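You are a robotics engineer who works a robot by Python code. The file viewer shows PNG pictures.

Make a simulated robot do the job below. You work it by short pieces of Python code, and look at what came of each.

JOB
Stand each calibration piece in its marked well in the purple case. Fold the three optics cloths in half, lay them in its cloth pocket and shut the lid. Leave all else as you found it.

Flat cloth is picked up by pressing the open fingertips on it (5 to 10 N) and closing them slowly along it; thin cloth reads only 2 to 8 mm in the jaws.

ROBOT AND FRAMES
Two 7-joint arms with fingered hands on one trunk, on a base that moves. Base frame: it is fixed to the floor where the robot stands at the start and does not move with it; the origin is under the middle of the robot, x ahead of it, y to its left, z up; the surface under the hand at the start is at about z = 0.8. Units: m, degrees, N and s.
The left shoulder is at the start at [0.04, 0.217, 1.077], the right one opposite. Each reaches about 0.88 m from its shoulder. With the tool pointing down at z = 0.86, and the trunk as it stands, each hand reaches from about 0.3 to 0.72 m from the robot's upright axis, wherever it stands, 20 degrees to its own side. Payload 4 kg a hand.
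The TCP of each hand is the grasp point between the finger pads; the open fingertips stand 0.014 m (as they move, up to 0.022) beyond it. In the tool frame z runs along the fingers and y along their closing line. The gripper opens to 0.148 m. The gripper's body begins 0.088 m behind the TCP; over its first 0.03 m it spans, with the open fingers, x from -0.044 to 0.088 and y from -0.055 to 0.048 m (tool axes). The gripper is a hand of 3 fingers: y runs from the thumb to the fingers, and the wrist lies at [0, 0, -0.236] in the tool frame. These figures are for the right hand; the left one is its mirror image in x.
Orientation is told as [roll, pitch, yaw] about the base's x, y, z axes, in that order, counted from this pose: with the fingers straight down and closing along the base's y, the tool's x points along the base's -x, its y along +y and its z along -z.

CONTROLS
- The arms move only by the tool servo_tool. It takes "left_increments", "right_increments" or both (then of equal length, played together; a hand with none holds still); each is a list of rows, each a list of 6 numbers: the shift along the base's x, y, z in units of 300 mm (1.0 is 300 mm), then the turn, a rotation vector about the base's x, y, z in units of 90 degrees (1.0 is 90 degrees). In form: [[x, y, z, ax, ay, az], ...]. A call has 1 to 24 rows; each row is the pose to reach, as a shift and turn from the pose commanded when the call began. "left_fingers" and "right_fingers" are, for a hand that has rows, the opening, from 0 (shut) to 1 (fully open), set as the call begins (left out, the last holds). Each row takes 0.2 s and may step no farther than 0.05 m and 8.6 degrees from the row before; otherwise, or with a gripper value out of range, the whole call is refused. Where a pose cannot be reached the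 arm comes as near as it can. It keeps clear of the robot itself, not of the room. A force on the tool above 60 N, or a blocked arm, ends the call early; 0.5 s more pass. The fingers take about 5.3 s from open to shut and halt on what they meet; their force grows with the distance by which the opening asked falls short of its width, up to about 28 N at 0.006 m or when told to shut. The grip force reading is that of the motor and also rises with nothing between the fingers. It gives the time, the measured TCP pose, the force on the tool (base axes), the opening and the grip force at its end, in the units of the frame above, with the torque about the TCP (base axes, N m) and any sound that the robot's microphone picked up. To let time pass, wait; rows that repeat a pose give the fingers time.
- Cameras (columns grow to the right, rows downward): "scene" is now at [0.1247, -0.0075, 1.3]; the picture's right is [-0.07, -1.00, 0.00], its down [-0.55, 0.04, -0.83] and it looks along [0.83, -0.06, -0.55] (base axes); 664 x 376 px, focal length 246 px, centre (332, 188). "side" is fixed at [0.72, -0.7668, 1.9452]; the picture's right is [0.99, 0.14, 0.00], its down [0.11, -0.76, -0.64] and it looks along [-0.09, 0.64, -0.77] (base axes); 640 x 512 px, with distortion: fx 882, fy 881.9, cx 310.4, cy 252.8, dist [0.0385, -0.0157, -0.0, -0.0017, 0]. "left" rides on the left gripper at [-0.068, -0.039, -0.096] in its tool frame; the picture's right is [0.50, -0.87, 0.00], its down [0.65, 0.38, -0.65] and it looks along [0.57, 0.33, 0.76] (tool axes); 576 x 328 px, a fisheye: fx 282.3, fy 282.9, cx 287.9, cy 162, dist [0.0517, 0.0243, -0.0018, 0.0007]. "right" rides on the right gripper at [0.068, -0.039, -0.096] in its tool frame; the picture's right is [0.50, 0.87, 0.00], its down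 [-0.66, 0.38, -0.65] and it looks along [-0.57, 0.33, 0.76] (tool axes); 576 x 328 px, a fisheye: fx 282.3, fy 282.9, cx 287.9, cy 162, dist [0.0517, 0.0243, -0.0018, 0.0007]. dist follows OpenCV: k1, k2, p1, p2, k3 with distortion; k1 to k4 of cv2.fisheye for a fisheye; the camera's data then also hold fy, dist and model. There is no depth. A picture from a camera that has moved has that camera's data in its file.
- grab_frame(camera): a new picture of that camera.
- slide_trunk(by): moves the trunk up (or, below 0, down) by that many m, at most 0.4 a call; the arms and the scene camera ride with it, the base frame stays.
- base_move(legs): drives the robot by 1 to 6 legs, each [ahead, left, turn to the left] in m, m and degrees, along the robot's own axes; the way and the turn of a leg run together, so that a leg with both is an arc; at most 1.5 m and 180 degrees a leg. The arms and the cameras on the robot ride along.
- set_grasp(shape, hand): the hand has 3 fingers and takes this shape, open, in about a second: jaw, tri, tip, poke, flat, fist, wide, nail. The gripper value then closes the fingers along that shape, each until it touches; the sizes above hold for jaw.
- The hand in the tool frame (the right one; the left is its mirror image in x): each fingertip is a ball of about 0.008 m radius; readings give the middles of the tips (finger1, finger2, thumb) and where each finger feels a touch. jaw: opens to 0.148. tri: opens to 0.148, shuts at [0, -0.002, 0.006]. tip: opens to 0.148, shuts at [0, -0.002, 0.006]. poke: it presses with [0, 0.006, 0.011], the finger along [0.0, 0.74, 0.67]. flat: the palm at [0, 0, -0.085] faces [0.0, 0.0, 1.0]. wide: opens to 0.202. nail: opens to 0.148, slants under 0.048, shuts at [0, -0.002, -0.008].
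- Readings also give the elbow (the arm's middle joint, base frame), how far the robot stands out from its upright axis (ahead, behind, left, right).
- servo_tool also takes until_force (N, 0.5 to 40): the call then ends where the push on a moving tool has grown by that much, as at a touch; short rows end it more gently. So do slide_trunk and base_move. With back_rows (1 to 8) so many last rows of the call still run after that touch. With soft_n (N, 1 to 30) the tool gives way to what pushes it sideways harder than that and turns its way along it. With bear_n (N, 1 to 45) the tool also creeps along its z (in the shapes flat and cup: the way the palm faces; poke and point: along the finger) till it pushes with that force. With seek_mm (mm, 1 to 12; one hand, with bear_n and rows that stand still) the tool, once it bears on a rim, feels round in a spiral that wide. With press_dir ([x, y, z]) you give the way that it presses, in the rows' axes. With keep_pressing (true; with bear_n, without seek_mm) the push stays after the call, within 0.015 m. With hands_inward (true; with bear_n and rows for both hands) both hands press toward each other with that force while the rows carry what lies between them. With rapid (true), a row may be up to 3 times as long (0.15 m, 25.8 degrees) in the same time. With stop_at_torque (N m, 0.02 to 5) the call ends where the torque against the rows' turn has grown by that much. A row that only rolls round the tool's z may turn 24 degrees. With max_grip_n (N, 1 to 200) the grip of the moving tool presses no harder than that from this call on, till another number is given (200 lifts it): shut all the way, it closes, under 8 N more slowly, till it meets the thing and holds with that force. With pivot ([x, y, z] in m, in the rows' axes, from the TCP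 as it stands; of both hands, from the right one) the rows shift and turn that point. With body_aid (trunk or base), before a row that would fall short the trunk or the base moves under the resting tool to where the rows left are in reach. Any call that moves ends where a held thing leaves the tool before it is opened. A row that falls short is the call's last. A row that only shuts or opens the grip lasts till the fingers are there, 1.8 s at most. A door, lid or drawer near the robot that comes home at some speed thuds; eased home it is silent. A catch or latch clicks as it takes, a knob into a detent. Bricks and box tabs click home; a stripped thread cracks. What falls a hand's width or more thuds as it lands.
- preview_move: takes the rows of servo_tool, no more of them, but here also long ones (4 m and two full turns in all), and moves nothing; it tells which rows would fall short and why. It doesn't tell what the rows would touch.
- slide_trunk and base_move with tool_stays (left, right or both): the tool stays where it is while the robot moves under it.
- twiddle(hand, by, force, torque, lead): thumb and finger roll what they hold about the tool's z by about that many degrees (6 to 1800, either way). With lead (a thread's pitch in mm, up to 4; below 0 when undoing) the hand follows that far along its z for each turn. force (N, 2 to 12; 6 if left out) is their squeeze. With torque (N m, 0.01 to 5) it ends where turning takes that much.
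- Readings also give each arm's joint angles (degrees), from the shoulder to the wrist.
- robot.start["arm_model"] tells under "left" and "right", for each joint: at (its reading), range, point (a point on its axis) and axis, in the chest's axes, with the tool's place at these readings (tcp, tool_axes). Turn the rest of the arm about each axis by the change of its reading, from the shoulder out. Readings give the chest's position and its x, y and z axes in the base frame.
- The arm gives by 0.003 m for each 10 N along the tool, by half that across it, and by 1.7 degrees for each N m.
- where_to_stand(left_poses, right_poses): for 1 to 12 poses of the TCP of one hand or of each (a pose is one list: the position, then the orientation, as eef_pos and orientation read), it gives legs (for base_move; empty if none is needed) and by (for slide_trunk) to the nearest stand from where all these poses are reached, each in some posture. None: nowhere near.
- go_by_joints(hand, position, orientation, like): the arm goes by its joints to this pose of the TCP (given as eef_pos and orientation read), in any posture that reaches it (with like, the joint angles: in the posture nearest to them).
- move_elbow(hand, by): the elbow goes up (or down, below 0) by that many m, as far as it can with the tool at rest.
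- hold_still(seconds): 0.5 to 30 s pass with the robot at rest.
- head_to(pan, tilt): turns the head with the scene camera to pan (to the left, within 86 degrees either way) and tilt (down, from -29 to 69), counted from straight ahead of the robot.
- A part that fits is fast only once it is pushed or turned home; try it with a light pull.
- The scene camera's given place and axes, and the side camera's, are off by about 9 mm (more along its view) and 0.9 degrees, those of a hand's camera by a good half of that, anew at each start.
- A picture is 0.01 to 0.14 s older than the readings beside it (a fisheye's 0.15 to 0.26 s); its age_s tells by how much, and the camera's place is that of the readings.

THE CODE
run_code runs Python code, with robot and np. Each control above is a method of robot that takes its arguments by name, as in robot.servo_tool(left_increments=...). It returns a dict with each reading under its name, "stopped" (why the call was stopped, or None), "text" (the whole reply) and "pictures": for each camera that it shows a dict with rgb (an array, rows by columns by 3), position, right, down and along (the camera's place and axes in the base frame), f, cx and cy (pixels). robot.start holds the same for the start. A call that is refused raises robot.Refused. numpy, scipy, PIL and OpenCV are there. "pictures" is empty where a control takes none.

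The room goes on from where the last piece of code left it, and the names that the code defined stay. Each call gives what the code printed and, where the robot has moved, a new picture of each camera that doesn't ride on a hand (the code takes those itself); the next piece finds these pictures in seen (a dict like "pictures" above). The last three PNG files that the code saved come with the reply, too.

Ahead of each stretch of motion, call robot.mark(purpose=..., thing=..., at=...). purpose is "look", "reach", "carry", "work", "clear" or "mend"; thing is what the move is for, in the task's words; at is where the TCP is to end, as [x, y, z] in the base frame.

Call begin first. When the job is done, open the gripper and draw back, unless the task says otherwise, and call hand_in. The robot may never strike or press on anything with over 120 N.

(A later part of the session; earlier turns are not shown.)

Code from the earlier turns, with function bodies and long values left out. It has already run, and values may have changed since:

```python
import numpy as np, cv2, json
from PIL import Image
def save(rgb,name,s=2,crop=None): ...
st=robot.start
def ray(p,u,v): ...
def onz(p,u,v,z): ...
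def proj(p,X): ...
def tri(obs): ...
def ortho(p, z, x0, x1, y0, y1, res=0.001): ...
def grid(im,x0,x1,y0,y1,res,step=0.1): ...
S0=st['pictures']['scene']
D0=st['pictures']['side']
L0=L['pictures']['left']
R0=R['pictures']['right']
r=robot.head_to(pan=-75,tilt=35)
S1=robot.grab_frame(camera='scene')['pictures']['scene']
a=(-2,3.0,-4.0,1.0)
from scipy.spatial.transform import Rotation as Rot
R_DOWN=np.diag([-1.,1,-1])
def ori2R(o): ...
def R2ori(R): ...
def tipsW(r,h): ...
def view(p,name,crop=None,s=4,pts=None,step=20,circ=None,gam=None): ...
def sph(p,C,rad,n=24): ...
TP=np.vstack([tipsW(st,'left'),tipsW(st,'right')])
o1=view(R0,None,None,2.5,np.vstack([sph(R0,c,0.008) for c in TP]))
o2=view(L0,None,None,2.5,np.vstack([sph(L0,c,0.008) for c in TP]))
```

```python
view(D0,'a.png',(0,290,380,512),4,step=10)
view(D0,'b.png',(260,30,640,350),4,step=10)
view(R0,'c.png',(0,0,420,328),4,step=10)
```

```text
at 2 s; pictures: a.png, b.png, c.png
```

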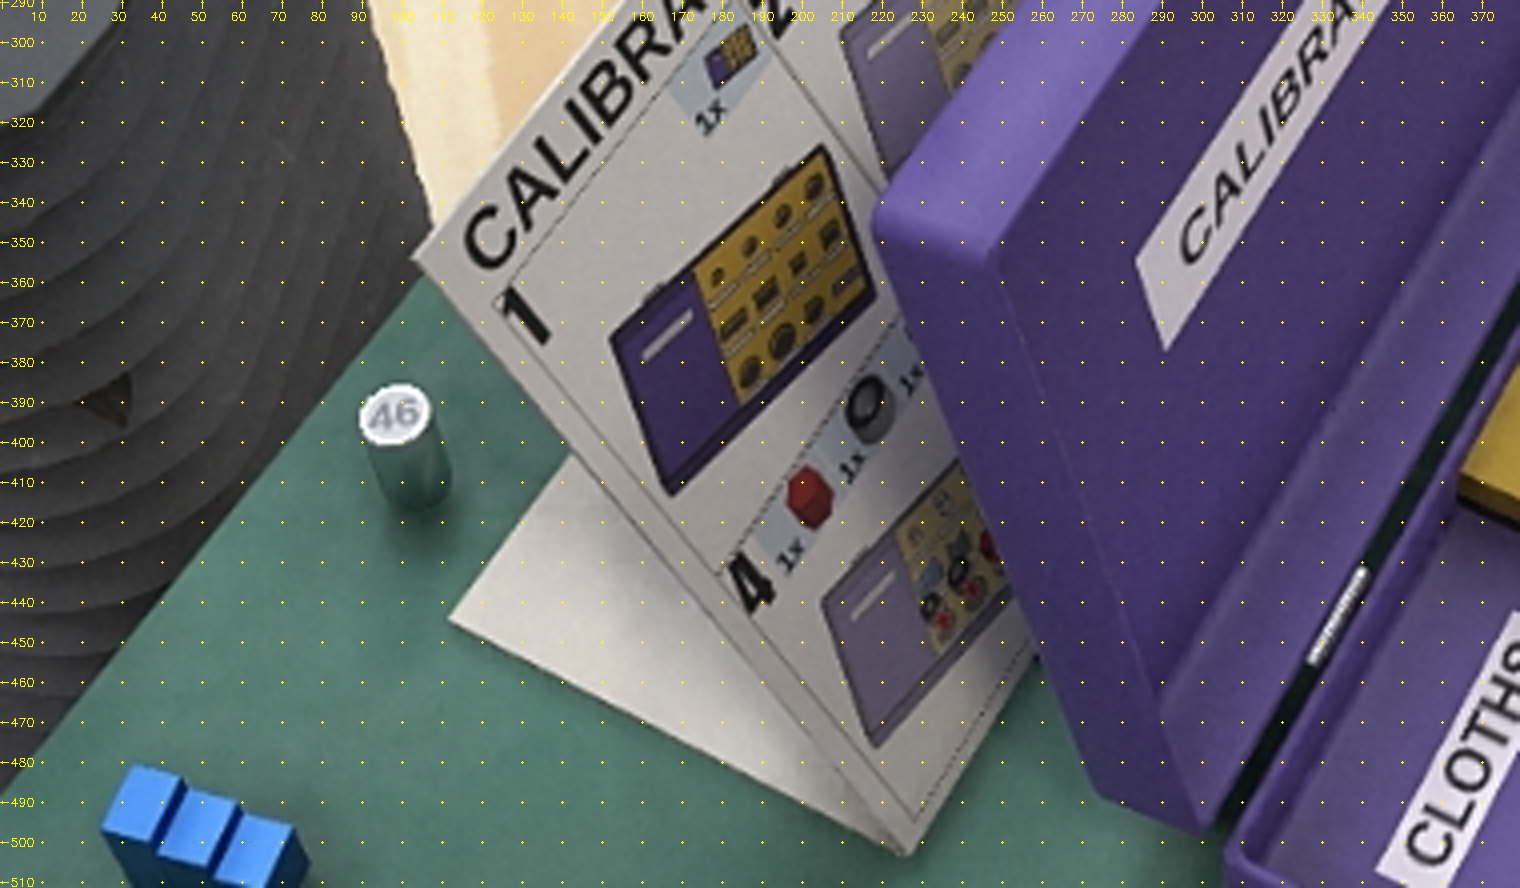

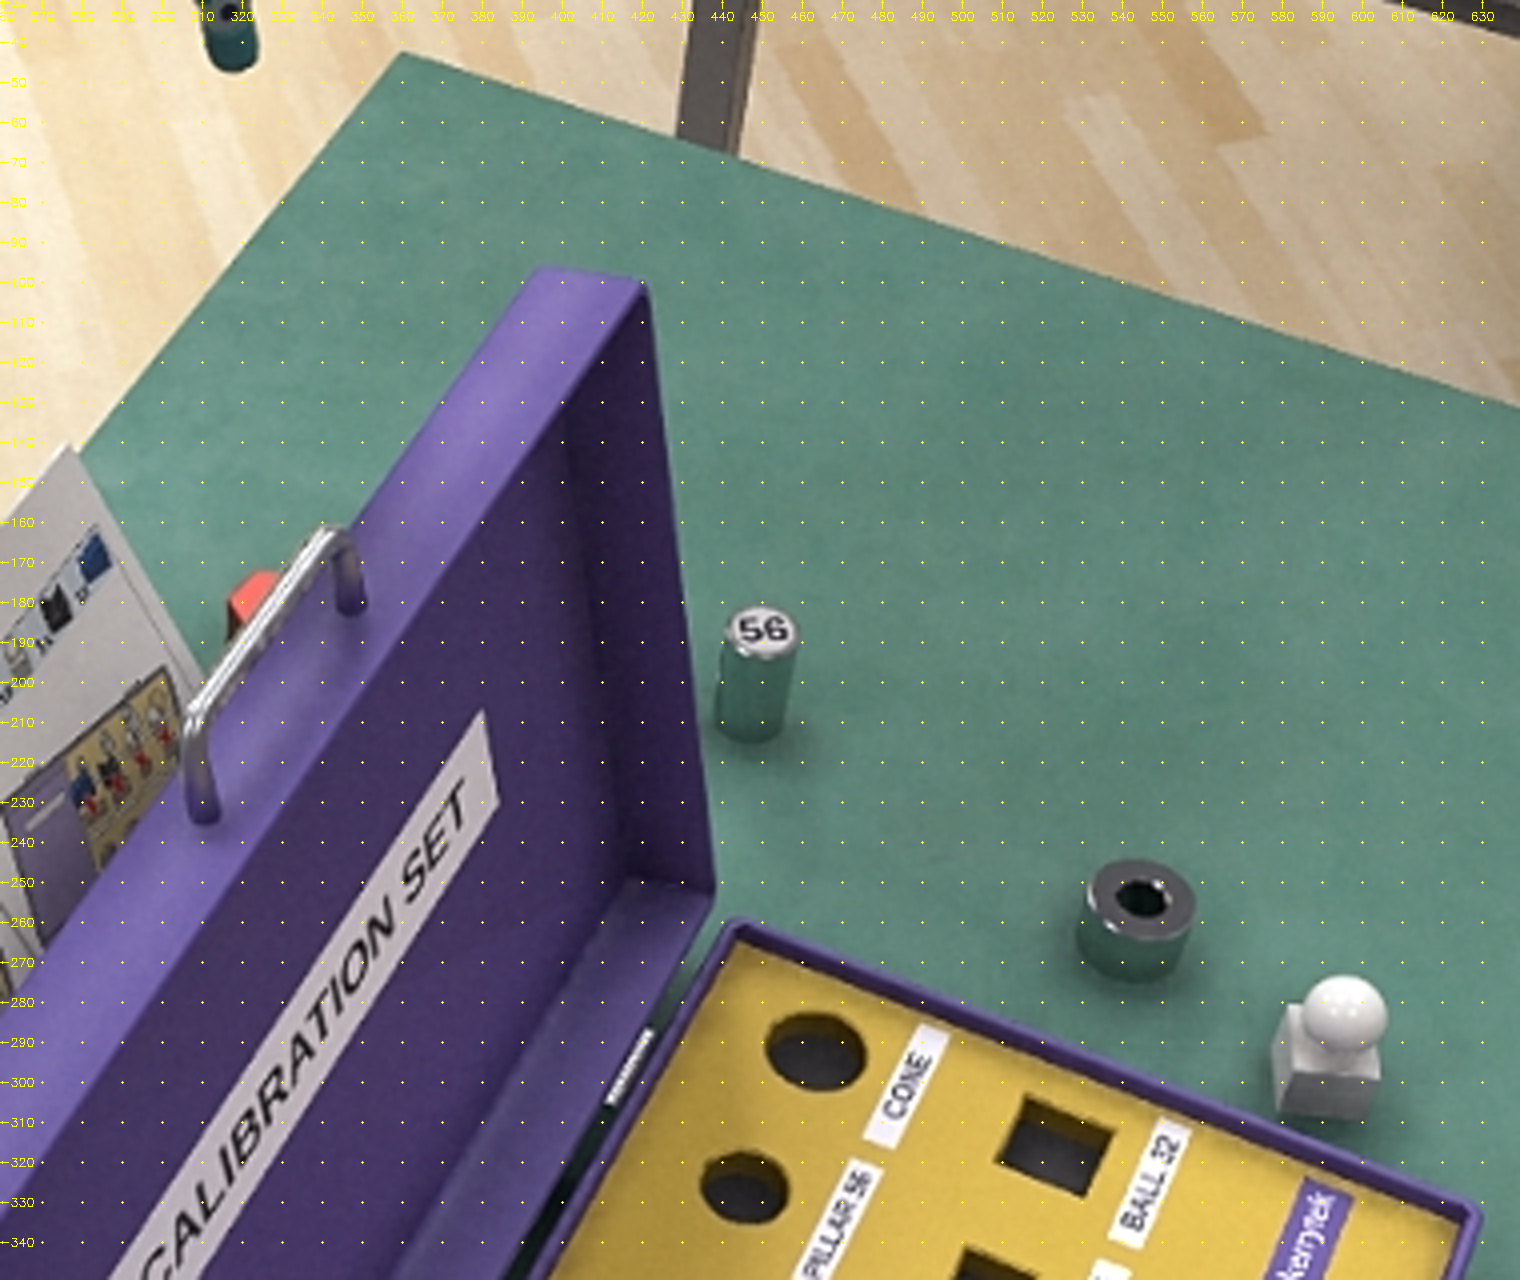

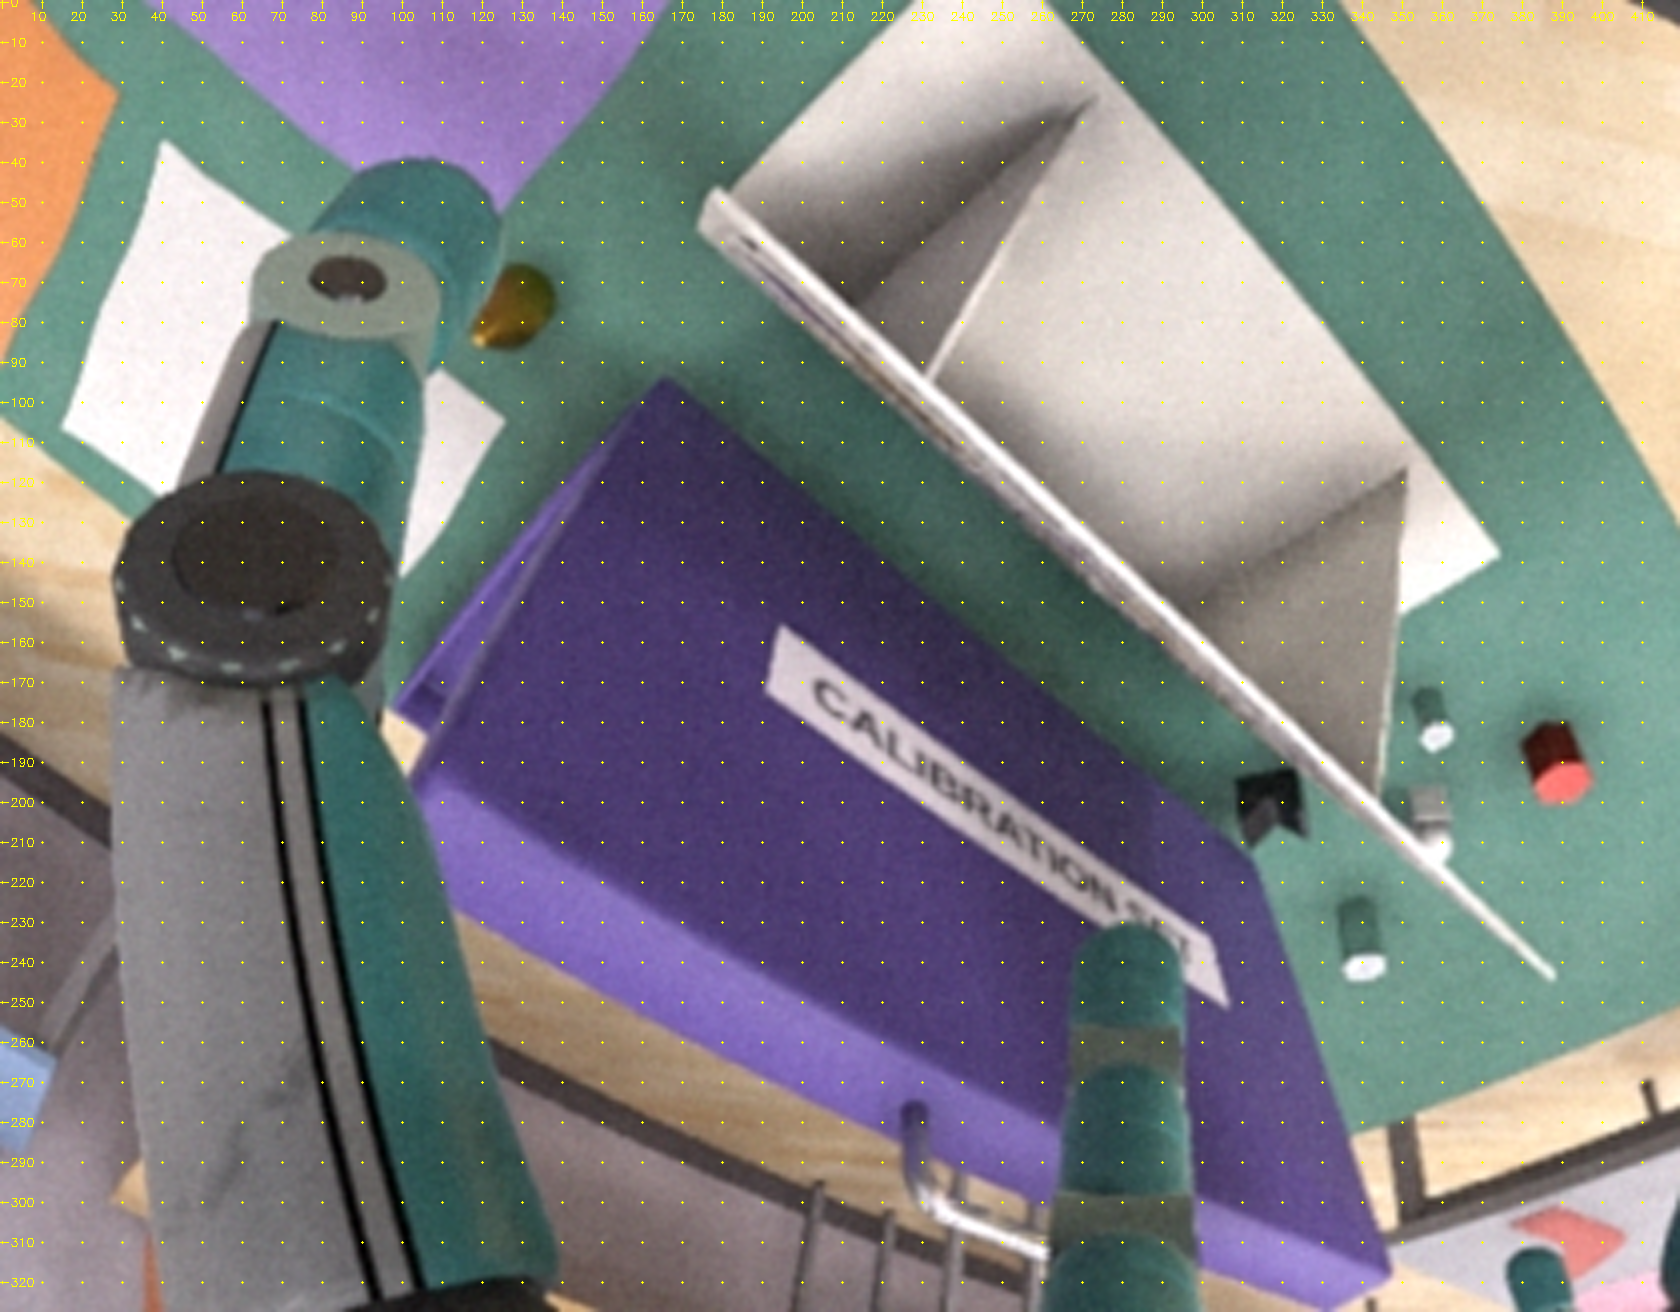

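```python
from scipy.optimize import least_squares
CAL={k:np.zeros(6) for k in ['scene','side','left','right']}
def corr(p,cam,c=None):
    c=CAL[cam] if c is None else c
    q=dict(p); A=np.stack([p['right'],p['down'],p['along']],1)
    U,_,Vt=np.linalg.svd(A); A=U@Vt
    q['position']=np.array(p['position'])+A@c[:3]
    B=A@Rot.from_rotvec(c[3:]).as_matrix(); q['right'],q['down'],q['along']=B[:,0],B[:,1],B[:,2]
    return q
PICS={'S0':(S0,'scene'),'S1':(S1,'scene'),'D0':(D0,'side'),'R0':(R0,'right'),'L0':(L0,'left')}
OBS={ # name: {pic:(u,v)}
'tabNL':{'S0':(19,250),'D0':(360,42.3),'L0':(68,118.5)},
'tabFR':{'S0':(591.5,196),'S1':(230,142)},
'tabFL':{'S0':(213.5,140.5)},
'p56':{'S0':(219,185.8),'D0':(449.8,187.5),'R0':(340.5,241.2)},
'p46':{'S0':(408.7,334),'D0':(98.2,392.8),'L0':(500.3,28.7),'S1':(158.5,373.5)},
'p36':{'S0':(234.3,232.7),'R0':(358.5,183.3)},
'prism':{'S0':(193.2,235.6),'R0':(389.8,195.2),'L0':(192.5,12.5)},
'ball25':{'S0':(219,213),'R0':(357.5,211)},
'cardTL':{'S0':(226,170.3),'D0':(276.8,140.5),'R0':(388.5,243.5),'L0':(292.5,30.5)},
'cardTR':{'S0':(465.5,212),'D0':(102.5,354),'R0':(178,46.5),'S1':(92.5,230.5)},
'footR':{'S0':(427,328.3),'D0':(111.3,444),'S1':(179.3,343.8)},
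'footL':{'S0':(239.8,275.5),'R0':(374.5,137.7)},
'w_nr':{'S0':(516.5,230.7),'S1':(200.3,198.3),'R0':(40.3,34.3)},
'w_fr':{'S0':(494.5,185.7),'S1':(161,173),'R0':(15,106.3)},
'w_nl':{'S1':(109,246.8),'R0':(125.8,105)},
'w_fl':{'S1':(75.3,208.8)},
'o_nl':{'S0':(530.5,234.2),'S1':(210.5,193.5),'R0':(29.5,23)},
'o_fl':{'S0':(512,189),'S1':(177.3,167.5)},
'o_fr':{'S0':(595.5,204),'S1':(235,146)},
'o_nr':{'S0':(641.7,258.3),'S1':(270.8,165)},
'v_fl':{'S0':(452.3,232.5),'S1':(147.7,241.7)},
'v_fr':{'S0':(551,249.7),'S1':(228.3,194.3)},
'v_nr':{'S0':(613.5,348.7),'S1':(285,225)},
'v_nl':{'S0':(468.7,315.3),'S1':(205.7,292.8)},
'ring28':{'S0':(551.7,350.3),'S1':(260.7,258.2)},
'st1':{'S0':(502,357.5),'S1':(238,297.3),'D0':(33,480.5)},
'st2':{'S0':(516.8,358.5),'S1':(245.8,287),'D0':(24.7,496.5)},
'st3':{'S0':(483.3,329.5),'S1':(218.3,291.5),'D0':(73,495)},
'lab1':{'S0':(385.7,175.3),'R0':(190.7,172)},
'lab2':{'S0':(383.7,190.6),'R0':(194.7,155.5)},
'lab3':{'S0':(272.3,158),'R0':(306.8,251.5)},
'hdlR':{'S0':(348,114.5),'R0':(228,276.5),'D0':(310.5,233)},
'hdlL':{'S0':(303,109.5),'D0':(347.3,181)},
'lidL':{'S0':(224.5,107.5),'R0':(347.5,317.5),'D0':(394.5,96.5)},
'lidR':{'S0':(444.5,131.5),'D0':(217.5,345)},
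'coneT':{'S1':(127,238.3),'R0':(118.3,85)},
}
ZFIX={k:0 for k in ['tabNL','tabFR','tabFL']}
ZFIX.update({k:0.002 for k in OBS if k[:2] in('w_','o_','v_')}); ZFIX.update(footR=0.003,footL=0.003)
KNOWN=[('S0',TP[0],(186,86)),('S0',TP[1],(136.7,106.5)),('S0',TP[2],(250,94)),('S0',TP[3],(449.7,166)),('S0',TP[4],(395.5,110.5)),('S0',TP[5],(536,129.5)),
('D0',TP[0],(317,40.5)),('D0',TP[1],(214,31)),('D0',TP[2],(248.5,95)),('D0',TP[4],(131,195.5)),('D0',TP[5],(33,272)),
('R0',TP[3],(458,60)),('R0',TP[4],(281.5,243)),('R0',TP[5],(105,60)),('R0',TP[2],(383.5,318.5)),
('L0',TP[0],(292.5,245.5)),('L0',TP[1],(132.5,77)),('L0',TP[2],(458,80)),]
KNOWN=[k for k in KNOWN]
# check which tip is which in the hand pictures
print(proj(R0,TP),proj(L0,TP))
def bundle(OBS,KNOWN,ZFIX,zt0=0.8,wk=0.6,verbose=True):
    names=list(OBS); cams=list(CAL)
    X0=[]
    for n in names:
        ob=[(corr(*PICS[k]),*uv) for k,uv in OBS[n].items()]
        X0.append(onz(*ob[0],zt0) if n in ZFIX else tri(ob)[0])
    x0=np.concatenate([np.concatenate([CAL[c] for c in cams]),[zt0],np.ravel(X0)])
    def res(x,det=False):
        C={c:x[6*i:6*i+6] for i,c in enumerate(cams)}; zt=x[24]; X=x[25:].reshape(-1,3)
        P={k:corr(p,c,C[c]) for k,(p,c) in PICS.items()}; r=[]; dd={}
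        for n,Xn in zip(names,X):
            for k,uv in OBS[n].items():
                e=proj(P[k],Xn)[0]-uv; r+=list(e/0.5); dd[(n,k)]=e
            if n in ZFIX: r.append((Xn[2]-zt-ZFIX[n])/0.001)
        for i,(k,Xk,uv) in enumerate(KNOWN):
            e=proj(P[k],Xk)[0]-uv; dist=np.linalg.norm(Xk-P[k]['position']); sg=np.hypot(wk,0.0008*P[k]['f']/dist); r+=list(e/sg); dd[(i,k)]=e
        for c in cams:
            s=1 if c in('scene','side') else 0.6
            r+=list(C[c][:3]/(0.006*s))+list(C[c][3:]/(0.01*s))
        return dd if det else np.array(r)
    s=least_squares(res,x0,loss='soft_l1',f_scale=2,x_scale=0.01)
    for i,c in enumerate(cams): CAL[c]=s.x[6*i:6*i+6]
    if verbose:
        for c in cams: print(c,CAL[c][:3]*1000,np.degrees(CAL[c][3:]))
        print('zt',s.x[24],'cost',s.cost)
        print({k:np.round(v,1) for k,v in res(s.x,True).items() if np.linalg.norm(v)>1.3})
    return dict(zip(names,s.x[25:].reshape(-1,3))),s.x[24]
PT,ZT=bundle(OBS,KNOWN,ZFIX)
for k,v in PT.items(): print(k,v)
```

```text
[[407.597  336.9066]
 [483.1533 303.1712]
 [387.979  316.9694]
 [459.6678  66.1312]
 [289.0319 243.7345]
 [117.3431  67.1781]] [[118.2256  70.7731]
 [287.5818 246.2944]
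 [458.8092  71.6848]
 [640.6647 210.1789]
 [696.9861 102.0431]
 [740.9342 116.8395]]
scene [-1.2487  1.9187  2.7199] [-0.3397 -0.301  -1.244 ]
side [13.0944 -1.3502 -3.667 ] [-0.287  -0.1732 -0.1927]
left [-5.4503 -1.665  -7.4739] [-0.041   0.3442 -0.0131]
right [2.3948 1.3884 3.677 ] [-0.0001  0.5876 -0.3502]
zt 0.7964537254929617 cost 890.1612951118501
{(0, 'S0'): array([ 0.6, -1.7]), (3, 'S0'): array([ 0.1, -1.5]), (5, 'S0'): array([-1.2,  0.8]), (7, 'D0'): array([1.6, 0.1]), (11, 'R0'): array([-1. ,  0.8]), (15, 'L0'): array([-156.5, -167.5]), (16, 'L0'): array([161.3, 168.2])}
tabNL [0.6112 0.7705 0.796 ]
tabFR [ 0.7891 -0.9821  0.7965]
tabFL [1.3217 0.5173 0.7965]
p56 [0.8157 0.3164 0.8515]
p46 [ 0.3357 -0.1607  0.8433]
p36 [0.6162 0.2186 0.8309]
prism [0.6046 0.3189 0.8358]
ball25 [0.6964 0.2831 0.8347]
cardTL [0.544  0.169  1.0614]
cardTR [ 0.4035 -0.2282  1.0622]
footR [ 0.364  -0.2145  0.7999]
footL [0.5043 0.1821 0.7994]
w_nr [ 0.6255 -0.585   0.7984]
w_fr [ 0.8635 -0.6673  0.7985]
w_nl [ 0.7058 -0.3492  0.7984]
w_fl [ 0.9428 -0.4311  0.7985]
o_nl [ 0.6104 -0.6164  0.7984]
o_fl [ 0.8398 -0.7193  0.7984]
o_fr [ 0.7408 -0.9482  0.7984]
o_nr [ 0.5115 -0.8462  0.7984]
v_fl [ 0.6266 -0.3907  0.7985]
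v_fr [ 0.5512 -0.6294  0.7985]
v_nr [ 0.3116 -0.5523  0.7986]
v_nl [ 0.3866 -0.3123  0.7985]
ring28 [ 0.3032 -0.4071  0.8293]
st1 [ 0.2909 -0.3024  0.8444]
st2 [ 0.2882 -0.3256  0.8449]
st3 [ 0.344  -0.3082  0.8281]
lab1 [ 0.6052 -0.1619  1.0074]
lab2 [ 0.6138 -0.1647  0.96  ]
lab3 [0.701  0.1104 1.0074]
hdlR [ 0.6302 -0.0705  1.1405]
hdlL [0.6639 0.0234 1.141 ]
lidL [0.7091 0.2053 1.1326]
lidR [ 0.5515 -0.2416  1.1332]
coneT [ 0.6319 -0.3591  0.8426]
at 2 s; pictures: none, as the robot has not moved
```

```python
KNOWN[15]=('L0',TP[1],(292.5,245.5)); KNOWN[16]=('L0',TP[0],(132.5,77))
PT,ZT=bundle(OBS,KNOWN,ZFIX)
d=PT['tabFL']-PT['tabNL']; print(np.degrees(np.arctan2(d[1],d[0])),np.linalg.norm(d))
d=PT['tabFL']-PT['tabFR']; print(np.degrees(np.arctan2(d[1],d[0]))-90,np.linalg.norm(d))
d=PT['lidL']-PT['lidR']; print(np.degrees(np.arctan2(d[1],d[0]))-90,np.linalg.norm(d))
TH=-19.5
RT=Rot.from_euler('z',TH,degrees=True).as_matrix()
def W(a,b=None,z=None):
    if b is None: return RT@np.array(a,float)
    return RT@np.array([a,b,z],float)
def T(X): return np.array(X)@RT
for k,v in PT.items(): print(k,T(v))
def orthoT(p,z,a0,a1,b0,b1,res=0.0005,step=0.05,front=False):
    xs=np.arange(a1,a0,-res); ys=np.arange(b1,b0,-res)
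    Y,X=np.meshgrid(ys,xs); P=np.stack([X.ravel(),Y.ravel(),np.full(X.size,z)],1)@RT.T
    uv=proj(p,P).astype(np.float32); uv[((P-np.array(p['position']))@p['along'])<0.005]=-10
    im=cv2.remap(p['rgb'],uv[:,0].reshape(X.shape),uv[:,1].reshape(X.shape),cv2.INTER_CUBIC)
    if not step: return im
    if front: im=np.ascontiguousarray(im[::-1,::-1])
    H,Wd=im.shape[:2]
    for x in np.arange(np.ceil(a0/step)*step,a1,step):
        r=int(round((a1-x)/res)); r=H-1-r if front else r
        cv2.putText(im,'%.3f'%x,(2,r+4),0,0.4,(255,255,0),1)
        for y in np.arange(np.ceil(b0/step)*step,b1,step):
            c=int(round((b1-y)/res)); c=Wd-1-c if front else c
            cv2.drawMarker(im,(c,r),(255,0,0),cv2.MARKER_CROSS,5,1); cv2.putText(im,'%.3f'%y,(c-18,12),0,0.4,(255,255,0),1)
    return im
Dc=corr(D0,'side')
Image.fromarray(orthoT(Dc,0.822,0.62,1.08,-0.02,0.62,0.0004,front=True)).save('a.png')
view(D0,'b.png',(340,240,640,512),5,step=10)
```

```text
scene [-1.2679  1.9475  2.7196] [-0.3327 -0.2888 -1.2382]
side [12.5211 -1.4785 -3.9809] [-0.2967 -0.1434 -0.2008]
left [-4.0374 -1.2662 -7.2575] [ 0.0573  0.2156 -0.0651]
right [2.4409 1.3611 3.6492] [-0.0046  0.5668 -0.3485]
zt 0.7962880789106512 cost 35.06470271128261
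{(0, 'S0'): array([ 0.6, -1.7]), (3, 'S0'): array([ 0.1, -1.5]), (5, 'S0'): array([-1.3,  0.8]), (7, 'D0'): array([1.6, 0. ]), (11, 'R0'): array([-1.1,  0.9]), (16, 'L0'): array([1.3, 0.6]), (17, 'L0'): array([-1.3,  0.5])}
-19.62775432487894 0.7546360631612155
-19.570562509122055 1.5920465079787536
-19.430883042498735 0.4739226367584699
tabNL [0.3194 0.9308 0.7958]
tabFR [ 1.072  -0.663   0.7963]
tabFL [1.074  0.9291 0.7963]
p56 [0.6636 0.5706 0.8515]
p46 [ 0.3702 -0.0394  0.843 ]
p36 [0.5081 0.4118 0.8308]
prism [0.4638 0.5023 0.8357]
ball25 [0.5622 0.4994 0.8346]
cardTL [0.4563 0.3402 1.0618]
cardTR [ 0.4565 -0.0805  1.0622]
footR [ 0.4148 -0.0807  0.7997]
footL [0.4148 0.34   0.7993]
w_nr [ 0.7852 -0.343   0.7982]
w_fr [ 1.0372 -0.3412  0.7984]
w_nl [ 0.7821 -0.0938  0.7982]
w_fl [ 1.0329 -0.0919  0.7983]
o_nl [ 0.7814 -0.3776  0.7983]
o_fl [ 1.0321 -0.3981  0.7983]
o_fr [ 1.0152 -0.6471  0.7982]
o_nr [ 0.7648 -0.6273  0.7982]
v_fl [ 0.7213 -0.1594  0.7984]
v_fr [ 0.7299 -0.4096  0.7983]
v_nr [ 0.4781 -0.4168  0.7984]
v_nl [ 0.4688 -0.1655  0.7983]
ring28 [ 0.4218 -0.2827  0.8291]
st1 [ 0.3752 -0.188   0.8443]
st2 [ 0.3804 -0.2109  0.8448]
st3 [ 0.4273 -0.1757  0.828 ]
lab1 [0.6246 0.0493 1.0074]
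lab2 [0.6337 0.0495 0.9599]
lab3 [0.6241 0.338  1.0074]
hdlR [0.6176 0.1438 1.1406]
hdlL [0.618  0.2436 1.141 ]
lidL [0.6    0.4302 1.1326]
lidR [ 0.6005 -0.0437  1.1333]
coneT [ 0.7158 -0.1277  0.8424]
at 2 s; pictures: a.png, b.png
```

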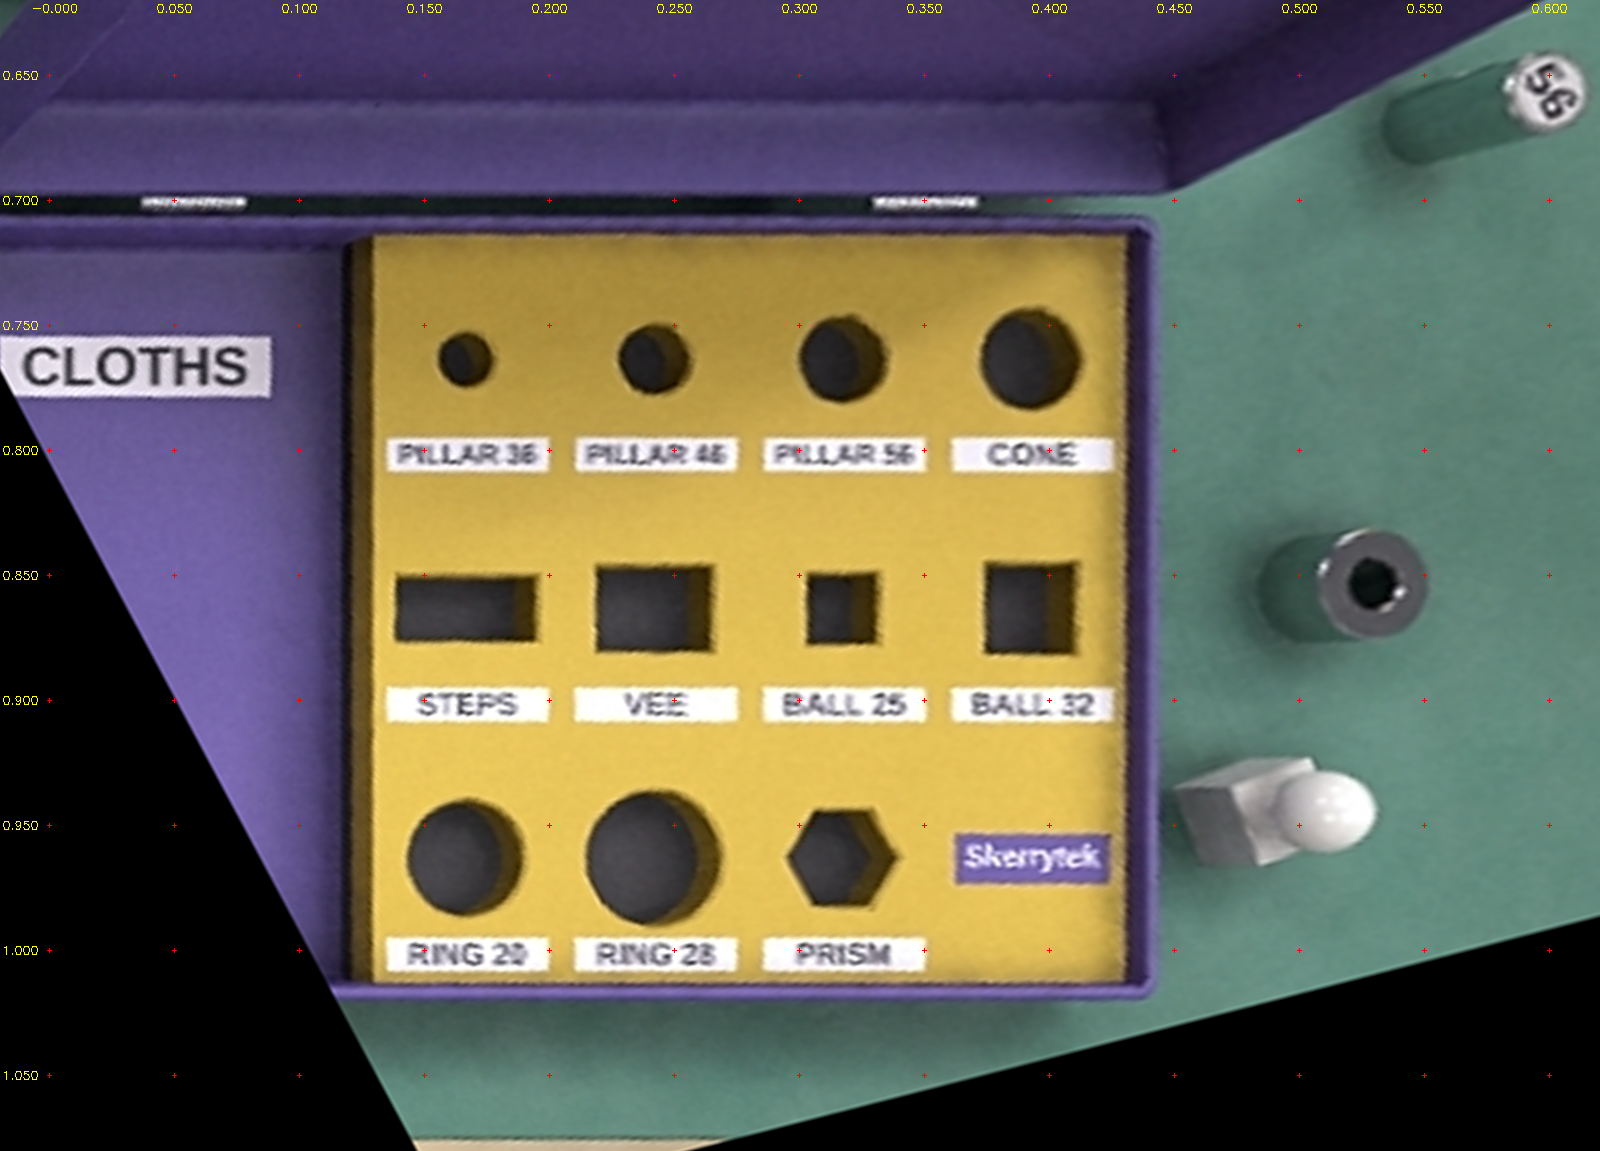

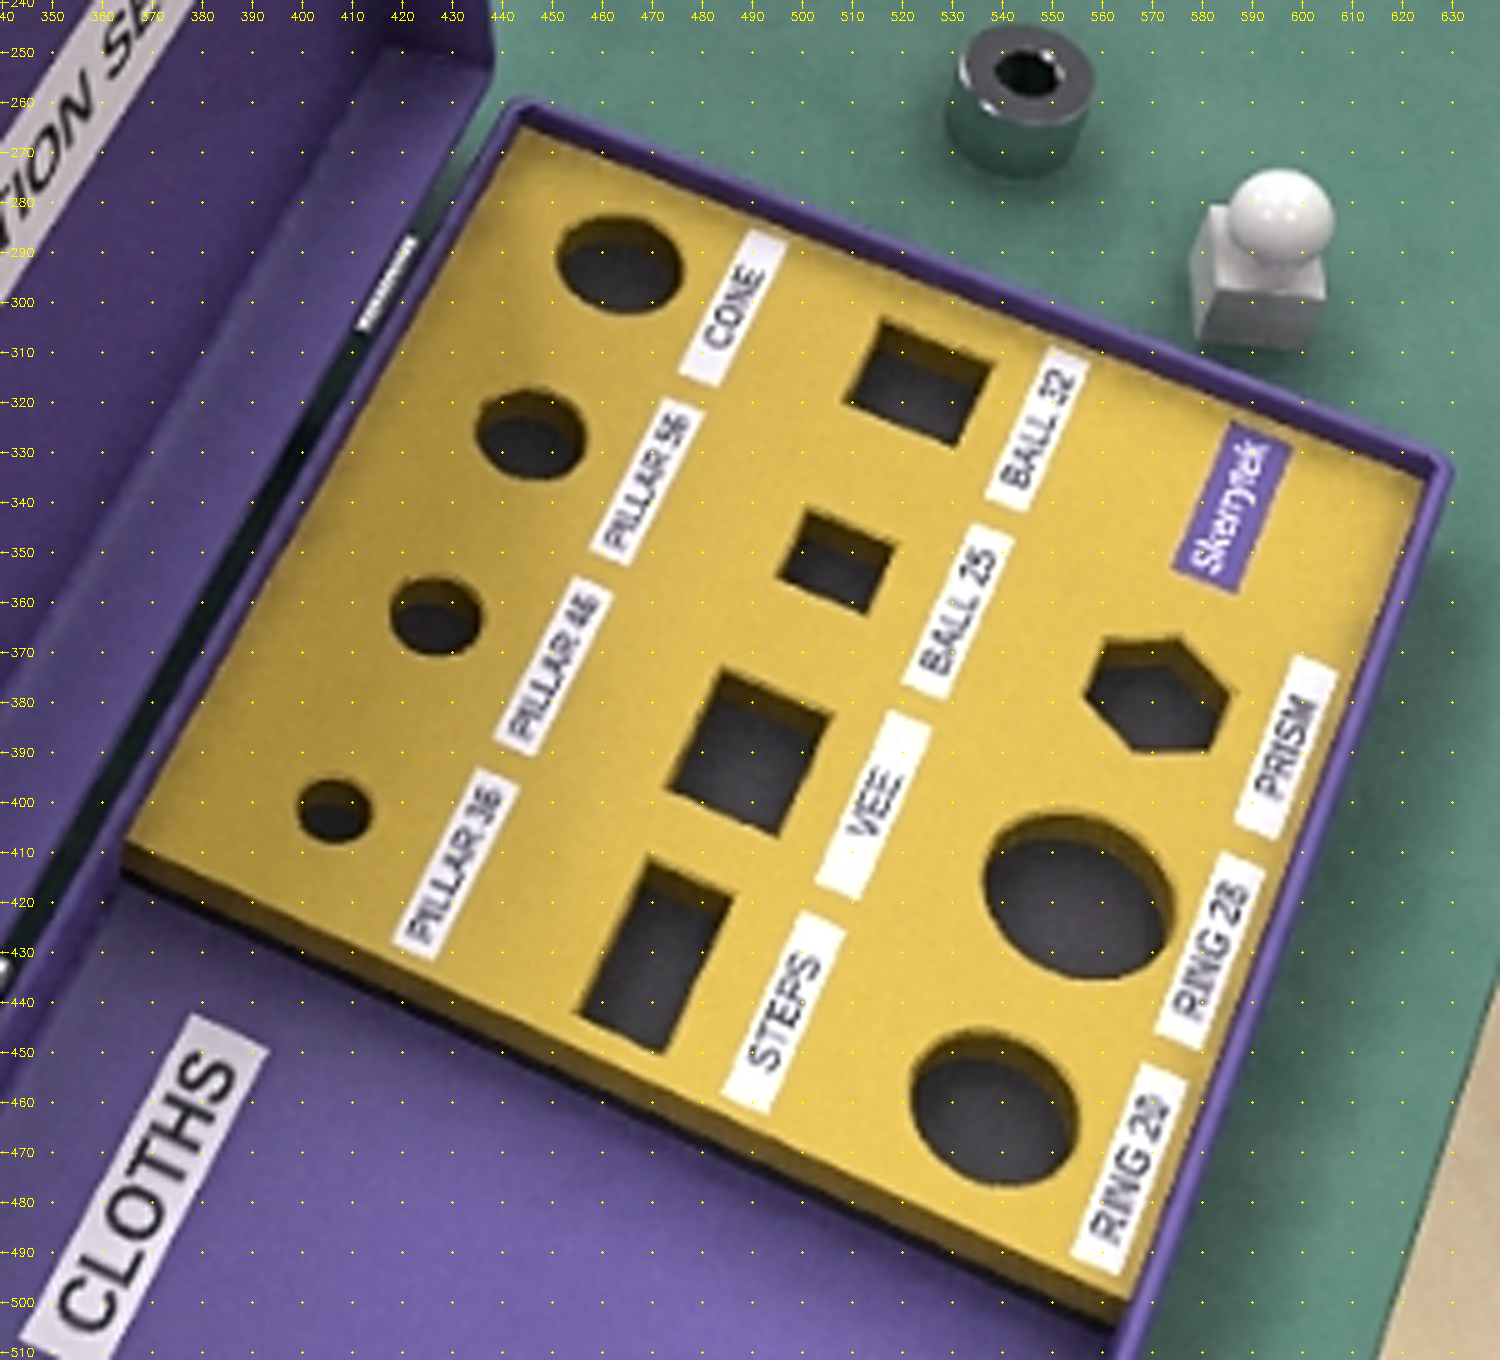

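```python
Sc=corr(S0,'scene'); S1c=corr(S1,'scene'); Rc=corr(R0,'right'); Lc=corr(L0,'left')
print('mark',tri([(Dc,27,389),(Lc,379,119)]))
print('estop',onz(Lc,353.5,112,0.25), 'rim',onz(Lc,322,70,0.2),onz(Lc,340,115,0.2))
print('vee',T(onz(Sc,257,218.5,ZT)),T(onz(Sc,251,214,ZT)),T(onz(Sc,266,213.5,ZT)),T(onz(Rc,308.5,194.5,ZT)),T(onz(Rc,323,191.5,ZT)))
print('leg',T(onz(Sc,161,368,0)),T(onz(Sc,90,339,0)))
AM=st['arm_model']
def fk(h,q,full=False):
    m=AM[h]; R=np.eye(3); t=np.zeros(3); pts=[]; axs=[]
    for i in range(7):
        ax=np.array(m['axis'][i]); ax=ax/np.linalg.norm(ax); p=np.array(m['point'][i])
        pts.append(R@p+t); axs.append(R@ax)
        Ri=Rot.from_rotvec(ax*np.radians(q[i]-m['at'][i])).as_matrix()
        t=t+R@(p-Ri@p); R=R@Ri
    P=R@np.array(m['tcp'])+t; Rt=R@np.array(m['tool_axes']).T
    return (P,Rt,np.array(pts),np.array(axs)) if full else (P,Rt)
def ik(h,P,Rt,q0,it=80):
    q=np.array(q0,float); rg=np.array(AM[h]['range'])
    for i in range(it):
        p,R,pts,axs=fk(h,q,True)
        e=np.r_[P-p,0.3*Rot.from_matrix(Rt@R.T).as_rotvec()]
        if np.linalg.norm(e)<1e-4: break
        J=np.vstack([np.cross(axs,p-pts).T,0.3*axs.T])
        for rep in range(3):
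            dq=np.degrees(J.T@np.linalg.solve(J@J.T+1e-4*np.eye(6),e))
            bad=((q>=rg[:,1]-2.01)&(dq>0))|((q<=rg[:,0]+2.01)&(dq<0))
            if not bad.any(): break
            J[:,bad]=0
        dq*=min(1,8/max(np.abs(dq).max(),1e-9)); q=np.clip(q+dq,rg[:,0]+2,rg[:,1]-2)
    return q,np.linalg.norm(e)
def Ry(yaw,tilt=0,tdir=0):
    # tool down, turned by yaw; then its fingers leaned by tilt toward direction tdir (deg)
    ax=np.array([np.sin(np.radians(tdir)),-np.cos(np.radians(tdir)),0])
    return Rot.from_rotvec(ax*np.radians(tilt)).as_matrix()@ori2R([0,0,yaw])
print(Ry(0,20,0)[:,2])
for h in ['right']:
  for dz in [0,0.08,0.16]:
    for tilt in [0,15,30]:
      out=[]
      for x in [0.35,0.45,0.55,0.6,0.65,0.68,0.72,0.76,0.8]:
        q=AM[h]['at']
        for s in np.linspace(0.2,1,5):
            q,e=ik(h,np.array(AM[h]['tcp'])*(1-s)+s*np.array([x,-0.2,0.82-1.076-dz]),Ry(30*s,tilt*s,0),q)
        out.append('%.2f:%s'%(x,'ok' if e<2e-3 else '%.3f'%e))
        if x==0.6: qq=q; el=fk(h,q,True)[2][3]
      print(dz,tilt,out,np.round(qq),el)
```

```text
mark (array([-0.0076,  0.0955,  0.4118]), [np.float64(0.04593288238059716), np.float64(0.045932882380597104)])
estop [-0.0892  0.1987  0.25  ] rim [0.1338 0.2406 0.2   ] [-0.1065  0.2638  0.2   ]
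vee [0.6104 0.4104 0.7963] [0.6238 0.4394 0.7963] [0.6399 0.396  0.7963] [0.6468 0.3937 0.7963] [0.6102 0.4097 0.7963]
leg [0.3614 0.8849 0.    ] [0.3602 1.3141 0.    ]
[ 0.342   0.     -0.9397]
0 0 ['0.35:ok', '0.45:ok', '0.55:ok', '0.60:ok', '0.65:ok', '0.68:ok', '0.72:0.032', '0.76:0.064', '0.80:0.098'] [  96.   27. -108.   69. -107.   94.   73.] [ 0.3734 -0.3554  0.0306]
0 15 ['0.35:0.019', '0.45:ok', '0.55:ok', '0.60:ok', '0.65:ok', '0.68:ok', '0.72:ok', '0.76:0.016', '0.80:0.049'] [  96.   34. -107.   89. -120.   81.   94.] [ 0.3519 -0.3993  0.0294]
0 30 ['0.35:0.064', '0.45:ok', '0.55:ok', '0.60:ok', '0.65:ok', '0.68:ok', '0.72:ok', '0.76:ok', '0.80:0.003'] [  96.   39. -109.  104. -140.   75.  114.] [ 0.3355 -0.4258  0.0229]
0.08 0 ['0.35:ok', '0.45:ok', '0.55:ok', '0.60:ok', '0.65:ok', '0.68:0.006', '0.72:0.037', '0.76:0.071', '0.80:0.104'] [  88.   25. -108.   66. -109.   86.   75.] [ 0.3772 -0.3476 -0.0189]
0.08 15 ['0.35:ok', '0.45:ok', '0.55:ok', '0.60:ok', '0.65:ok', '0.68:ok', '0.72:ok', '0.76:0.023', '0.80:0.057'] [  88.   33. -108.   86. -124.   74.   98.] [ 0.3568 -0.3917 -0.018 ]
0.08 30 ['0.35:0.055', '0.45:0.013', '0.55:ok', '0.60:ok', '0.65:ok', '0.68:ok', '0.72:ok', '0.76:ok', '0.80:0.014'] [  87.   37. -111.  100. -147.   68.  120.] [ 0.3416 -0.4164 -0.0247]
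0.16 0 ['0.35:ok', '0.45:ok', '0.55:ok', '0.60:ok', '0.65:ok', '0.68:0.020', '0.72:0.052', '0.76:0.085', '0.80:0.117'] [  79.   22. -108.   58. -109.   79.   74.] [ 0.3771 -0.3282 -0.0711]
0.16 15 ['0.35:0.008', '0.45:ok', '0.55:ok', '0.60:ok', '0.65:ok', '0.68:ok', '0.72:0.005', '0.76:0.040', '0.80:0.074'] [  79.   30. -109.   79. -127.   66.  100.] [ 0.3583 -0.3758 -0.0678]
0.16 30 ['0.35:0.090', '0.45:0.034', '0.55:ok', '0.60:ok', '0.65:ok', '0.68:ok', '0.72:ok', '0.76:ok', '0.80:0.036'] [  78.   34. -112.   92. -152.   61.  125.] [ 0.3433 -0.4002 -0.075 ]
at 2 s; pictures: none, as the robot has not moved
```

```python
from scipy.spatial.transform import Slerp
STATE={'r':r}; CMD={}
def upd(res,reset=None):
    STATE['r']=res
    for h in (reset or []): CMD[h]=(np.array(res[h+'_eef_pos']),ori2R(res[h+'_orientation']))
upd(r,['left','right'])
def pose(h): r=STATE['r']; return np.array(r[h+'_eef_pos']),ori2R(r[h+'_orientation'])
def brief(res,hs=('left','right')):
    print('t',res['time'],'stopped:',res['stopped'],'base',res['robot x, y, heading'],'chest z',res['chest position'][2])
    for h in hs:
        print(' ',h,'T',T(res[h+'_eef_pos']),'ori',res[h+'_orientation'],'F',res[h+'_wrist_force'],'M',res[h+'_wrist_torque'],'gap',res[h+'_finger_gap'],'grip',res[h+'_gripper_force'])
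        print('    q',res[h+'_joint angles'],'elbow T',T(res[h+'_elbow']),'tips',res[h+'_fingertips'])
    known=('time','eef_pos','orientation','wrist_force','wrist_torque','finger_gap','gripper_force','shape','fingertips','joint angles','elbow','trunk travel','robot x','stands out','chest','head pan')
    for l in res['text'].split('\n'):
        if not any(k in l.split(':')[0] for k in known): print('  >',l)
def path(start,wps,v=0.04,w=7.0,blend=0.04,ease=(True,True)):
    # wps: list of (pos,R); rounded corners, eased ends; returns list of (pos,R)
    P=[np.array(start[0],float)]+[np.array(p,float) for p,_ in wps]; Rs=[start[1]]+[R for _,R in wps]
    ang=[np.degrees(Rot.from_matrix(Rs[i+1]@Rs[i].T).magnitude()) for i in range(len(P)-1)]
    dur=[max(np.linalg.norm(P[i+1]-P[i])/v,ang[i]/w,1e-3) for i in range(len(P)-1)]
    tk=np.r_[0,np.cumsum(dur)]; sl=Slerp(tk,Rot.from_matrix(Rs)); P=np.array(P)
    lin=lambda t:np.array([np.interp(t,tk,P[:,k]) for k in range(3)])
    def at(t):
        for i in range(1,len(tk)-1):
            hb=min(blend/v,dur[i-1]/2,dur[i]/2)
            if hb>0 and abs(t-tk[i])<hb:
                s=(t-tk[i]+hb)/(2*hb); return (1-s)**2*lin(tk[i]-hb)+2*s*(1-s)*P[i]+s*s*lin(tk[i]+hb)
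        return lin(t)
    for n in range(1,400):
        ws=np.ones(n)
        if ease[0] and n>2: ws[0]=0.5
        if ease[1] and n>2: ws[-1]=0.3; ws[-2]=0.65
        if ws.sum()>=tk[-1]: break
    ts=np.minimum(np.cumsum(ws)/ws.sum()*tk[-1],tk[-1])
    return [(at(t),sl(t).as_matrix()) for t in ts]
def torows(c,poses): return [list(map(float,np.r_[(p-c[0])/0.3,Rot.from_matrix(R@c[1].T).as_rotvec()/(np.pi/2)])) for p,R in poses]
def play(pl,fing=None,show=True,**kw):
    # pl: {hand: poses}
    n=max(len(v) for v in pl.values()); pl={h:list(v)+[v[-1]]*(n-len(v)) for h,v in pl.items()}
    k=int(np.ceil(n/24)); m=int(np.ceil(n/k)); fing=fing or {}
    for i in range(0,n,m):
        a=dict(kw)
        for h,v in pl.items():
            a[h+'_increments']=torows(CMD[h],v[i:i+m])
            if h in fing and i==0: a[h+'_fingers']=float(fing[h])
        res=robot.servo_tool(**a); upd(res); off=False
        for h,v in pl.items():
            CMD[h]=v[i:i+m][-1]; e=np.linalg.norm(CMD[h][0]-pose(h)[0])
            if res['stopped'] or any(x in kw for x in('bear_n','soft_n','seek_mm')): CMD[h]=pose(h)
            elif e>0.006: print('!! off by',h,e); off=True
        if res['stopped'] or off: break
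    if show: brief(res,list(pl))
    return res
def go(h,wps,f=None,v=0.04,w=7.0,blend=0.04,ease=(True,True),**kw):
    return play({h:path(CMD[h],wps,v,w,blend,ease)},None if f is None else {h:f},**kw)
def prev(h,wps,start=None,**kw):
    ps=path(start or CMD[h],wps,**kw); idx=np.unique(np.linspace(0,len(ps)-1,min(24,len(ps))).round().astype(int))
    print(len(ps),'rows;',robot.preview_move(**{h+'_increments':torows(CMD[h],[ps[i] for i in idx])})['text'])
def G(gap): return float(np.clip(gap/0.148,0,1))
def snap(cam,key=None):
    p=robot.grab_frame(camera=cam)['pictures'][cam]; p=dict(p); p['state']=STATE['r']
    if key: PICS[key]=(p,cam)
    return corr(p,cam)
def RT_(yaw,tilt=0,tdir=0): return RT@Ry(yaw,tilt,tdir)   # yaw in table axes
def chest(r=None):
    r=r or STATE['r']; return np.array(r['chest position']),np.array(r['chest axes']).T
def simpath(h,poses,q0=None,ch=None):
    c,A=ch or chest(); q=np.array(q0 if q0 is not None else STATE['r'][h+'_joint angles'],float); out=[]
    for p,R in poses:
        q,e=ik(h,A.T@(p-c),A.T@R,q); out.append((q.copy(),e,c+A@fk(h,q,True)[2][3]))
    return out
for uv in [(66,212),(108,345),(66,195),(48,176),(8,318)]:
    print(uv,[onz(Dc,*uv,z) for z in (0.3,0.6,0.8,0.9)])
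wp=[(W(0.404,-0.195,0.93),RT_(103)),(W(0.404,-0.195,0.83),RT_(103))]
prev('right',wp)
prev('right',wp+[(W(0.404,-0.195,0.9),RT_(103)),(W(0.75,-0.22,0.88),RT_(103)),(W(0.75,-0.22,0.83),RT_(103))])
prev('right',wp+[(W(0.404,-0.195,0.9),RT_(103)),(W(0.75,-0.22,0.88),RT_(0)),(W(0.75,-0.22,0.83),RT_(0))])
prev('right',wp+[(W(0.404,-0.195,0.9),RT_(103)),(W(0.75,-0.31,0.88),RT_(103)),(W(0.75,-0.31,0.83),RT_(103))])
o=simpath('right',path(CMD['right'],wp)); print(o[-1][0],o[-1][1],T(o[-1][2]))
```

```text
(66, 212) [array([-0.0953,  0.6319,  0.3   ]), array([0.0553, 0.3775, 0.6   ]), array([0.1557, 0.208 , 0.8   ]), array([0.2059, 0.1232, 0.9   ])]
(108, 345) [array([0.1255, 0.2592, 0.3   ]), array([0.2359, 0.0726, 0.6   ]), array([ 0.3095, -0.0518,  0.8   ]), array([ 0.3464, -0.114 ,  0.9   ])]
(66, 195) [array([-0.1142,  0.6886,  0.3   ]), array([0.0399, 0.4239, 0.6   ]), array([0.1426, 0.2475, 0.8   ]), array([0.1939, 0.1593, 0.9   ])]
(48, 176) [array([-0.182 ,  0.7474,  0.3   ]), array([-0.0156,  0.472 ,  0.6   ]), array([0.0953, 0.2884, 0.8   ]), array([0.1508, 0.1966, 0.9   ])]
(8, 318) [array([-0.1202,  0.2979,  0.3   ]), array([0.035 , 0.1043, 0.6   ]), array([ 0.1384, -0.0248,  0.8   ]), array([ 0.1901, -0.0893,  0.9   ])]
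16 rows; every row is in reach
right fingertips at the last pose, as now bent (base frame): [[0.266, -0.384, 0.825], [0.282, -0.243, 0.825], [0.396, -0.328, 0.825]]
28 rows; every row is in reach
right fingertips at the last pose, as now bent (base frame): [[0.583, -0.523, 0.825], [0.6, -0.382, 0.825], [0.714, -0.467, 0.825]]
34 rows; every row is in reach
right fingertips at the last pose, as now bent (base frame): [[0.579, -0.395, 0.825], [0.713, -0.442, 0.825], [0.605, -0.535, 0.825]]
29 rows; right hand would fall short: row 22, 23, 24 (row 22: the arm is stretched; short by 0.004 m and 0.0 degrees; no clear posture reaches the last pose from here; it does with the base 0.1 m ahead and 0.0 to the left; it does with the tool turned by [-2.0, -15.0, 0.0] degrees about the base axes; with body_aid the robot looks for a place from which the rows are in reach)
right fingertips at the last pose, as now bent (base frame): [[0.553, -0.608, 0.825], [0.57, -0.467, 0.825], [0.684, -0.551, 0.825]]
[ 109.6724   72.0006 -115.996   138.7742 -120.9095   96.8638   42.598 ] 5.154295349554619e-07 [ 0.3503 -0.4654  1.1111]
at 2 s; pictures: scene, side
```

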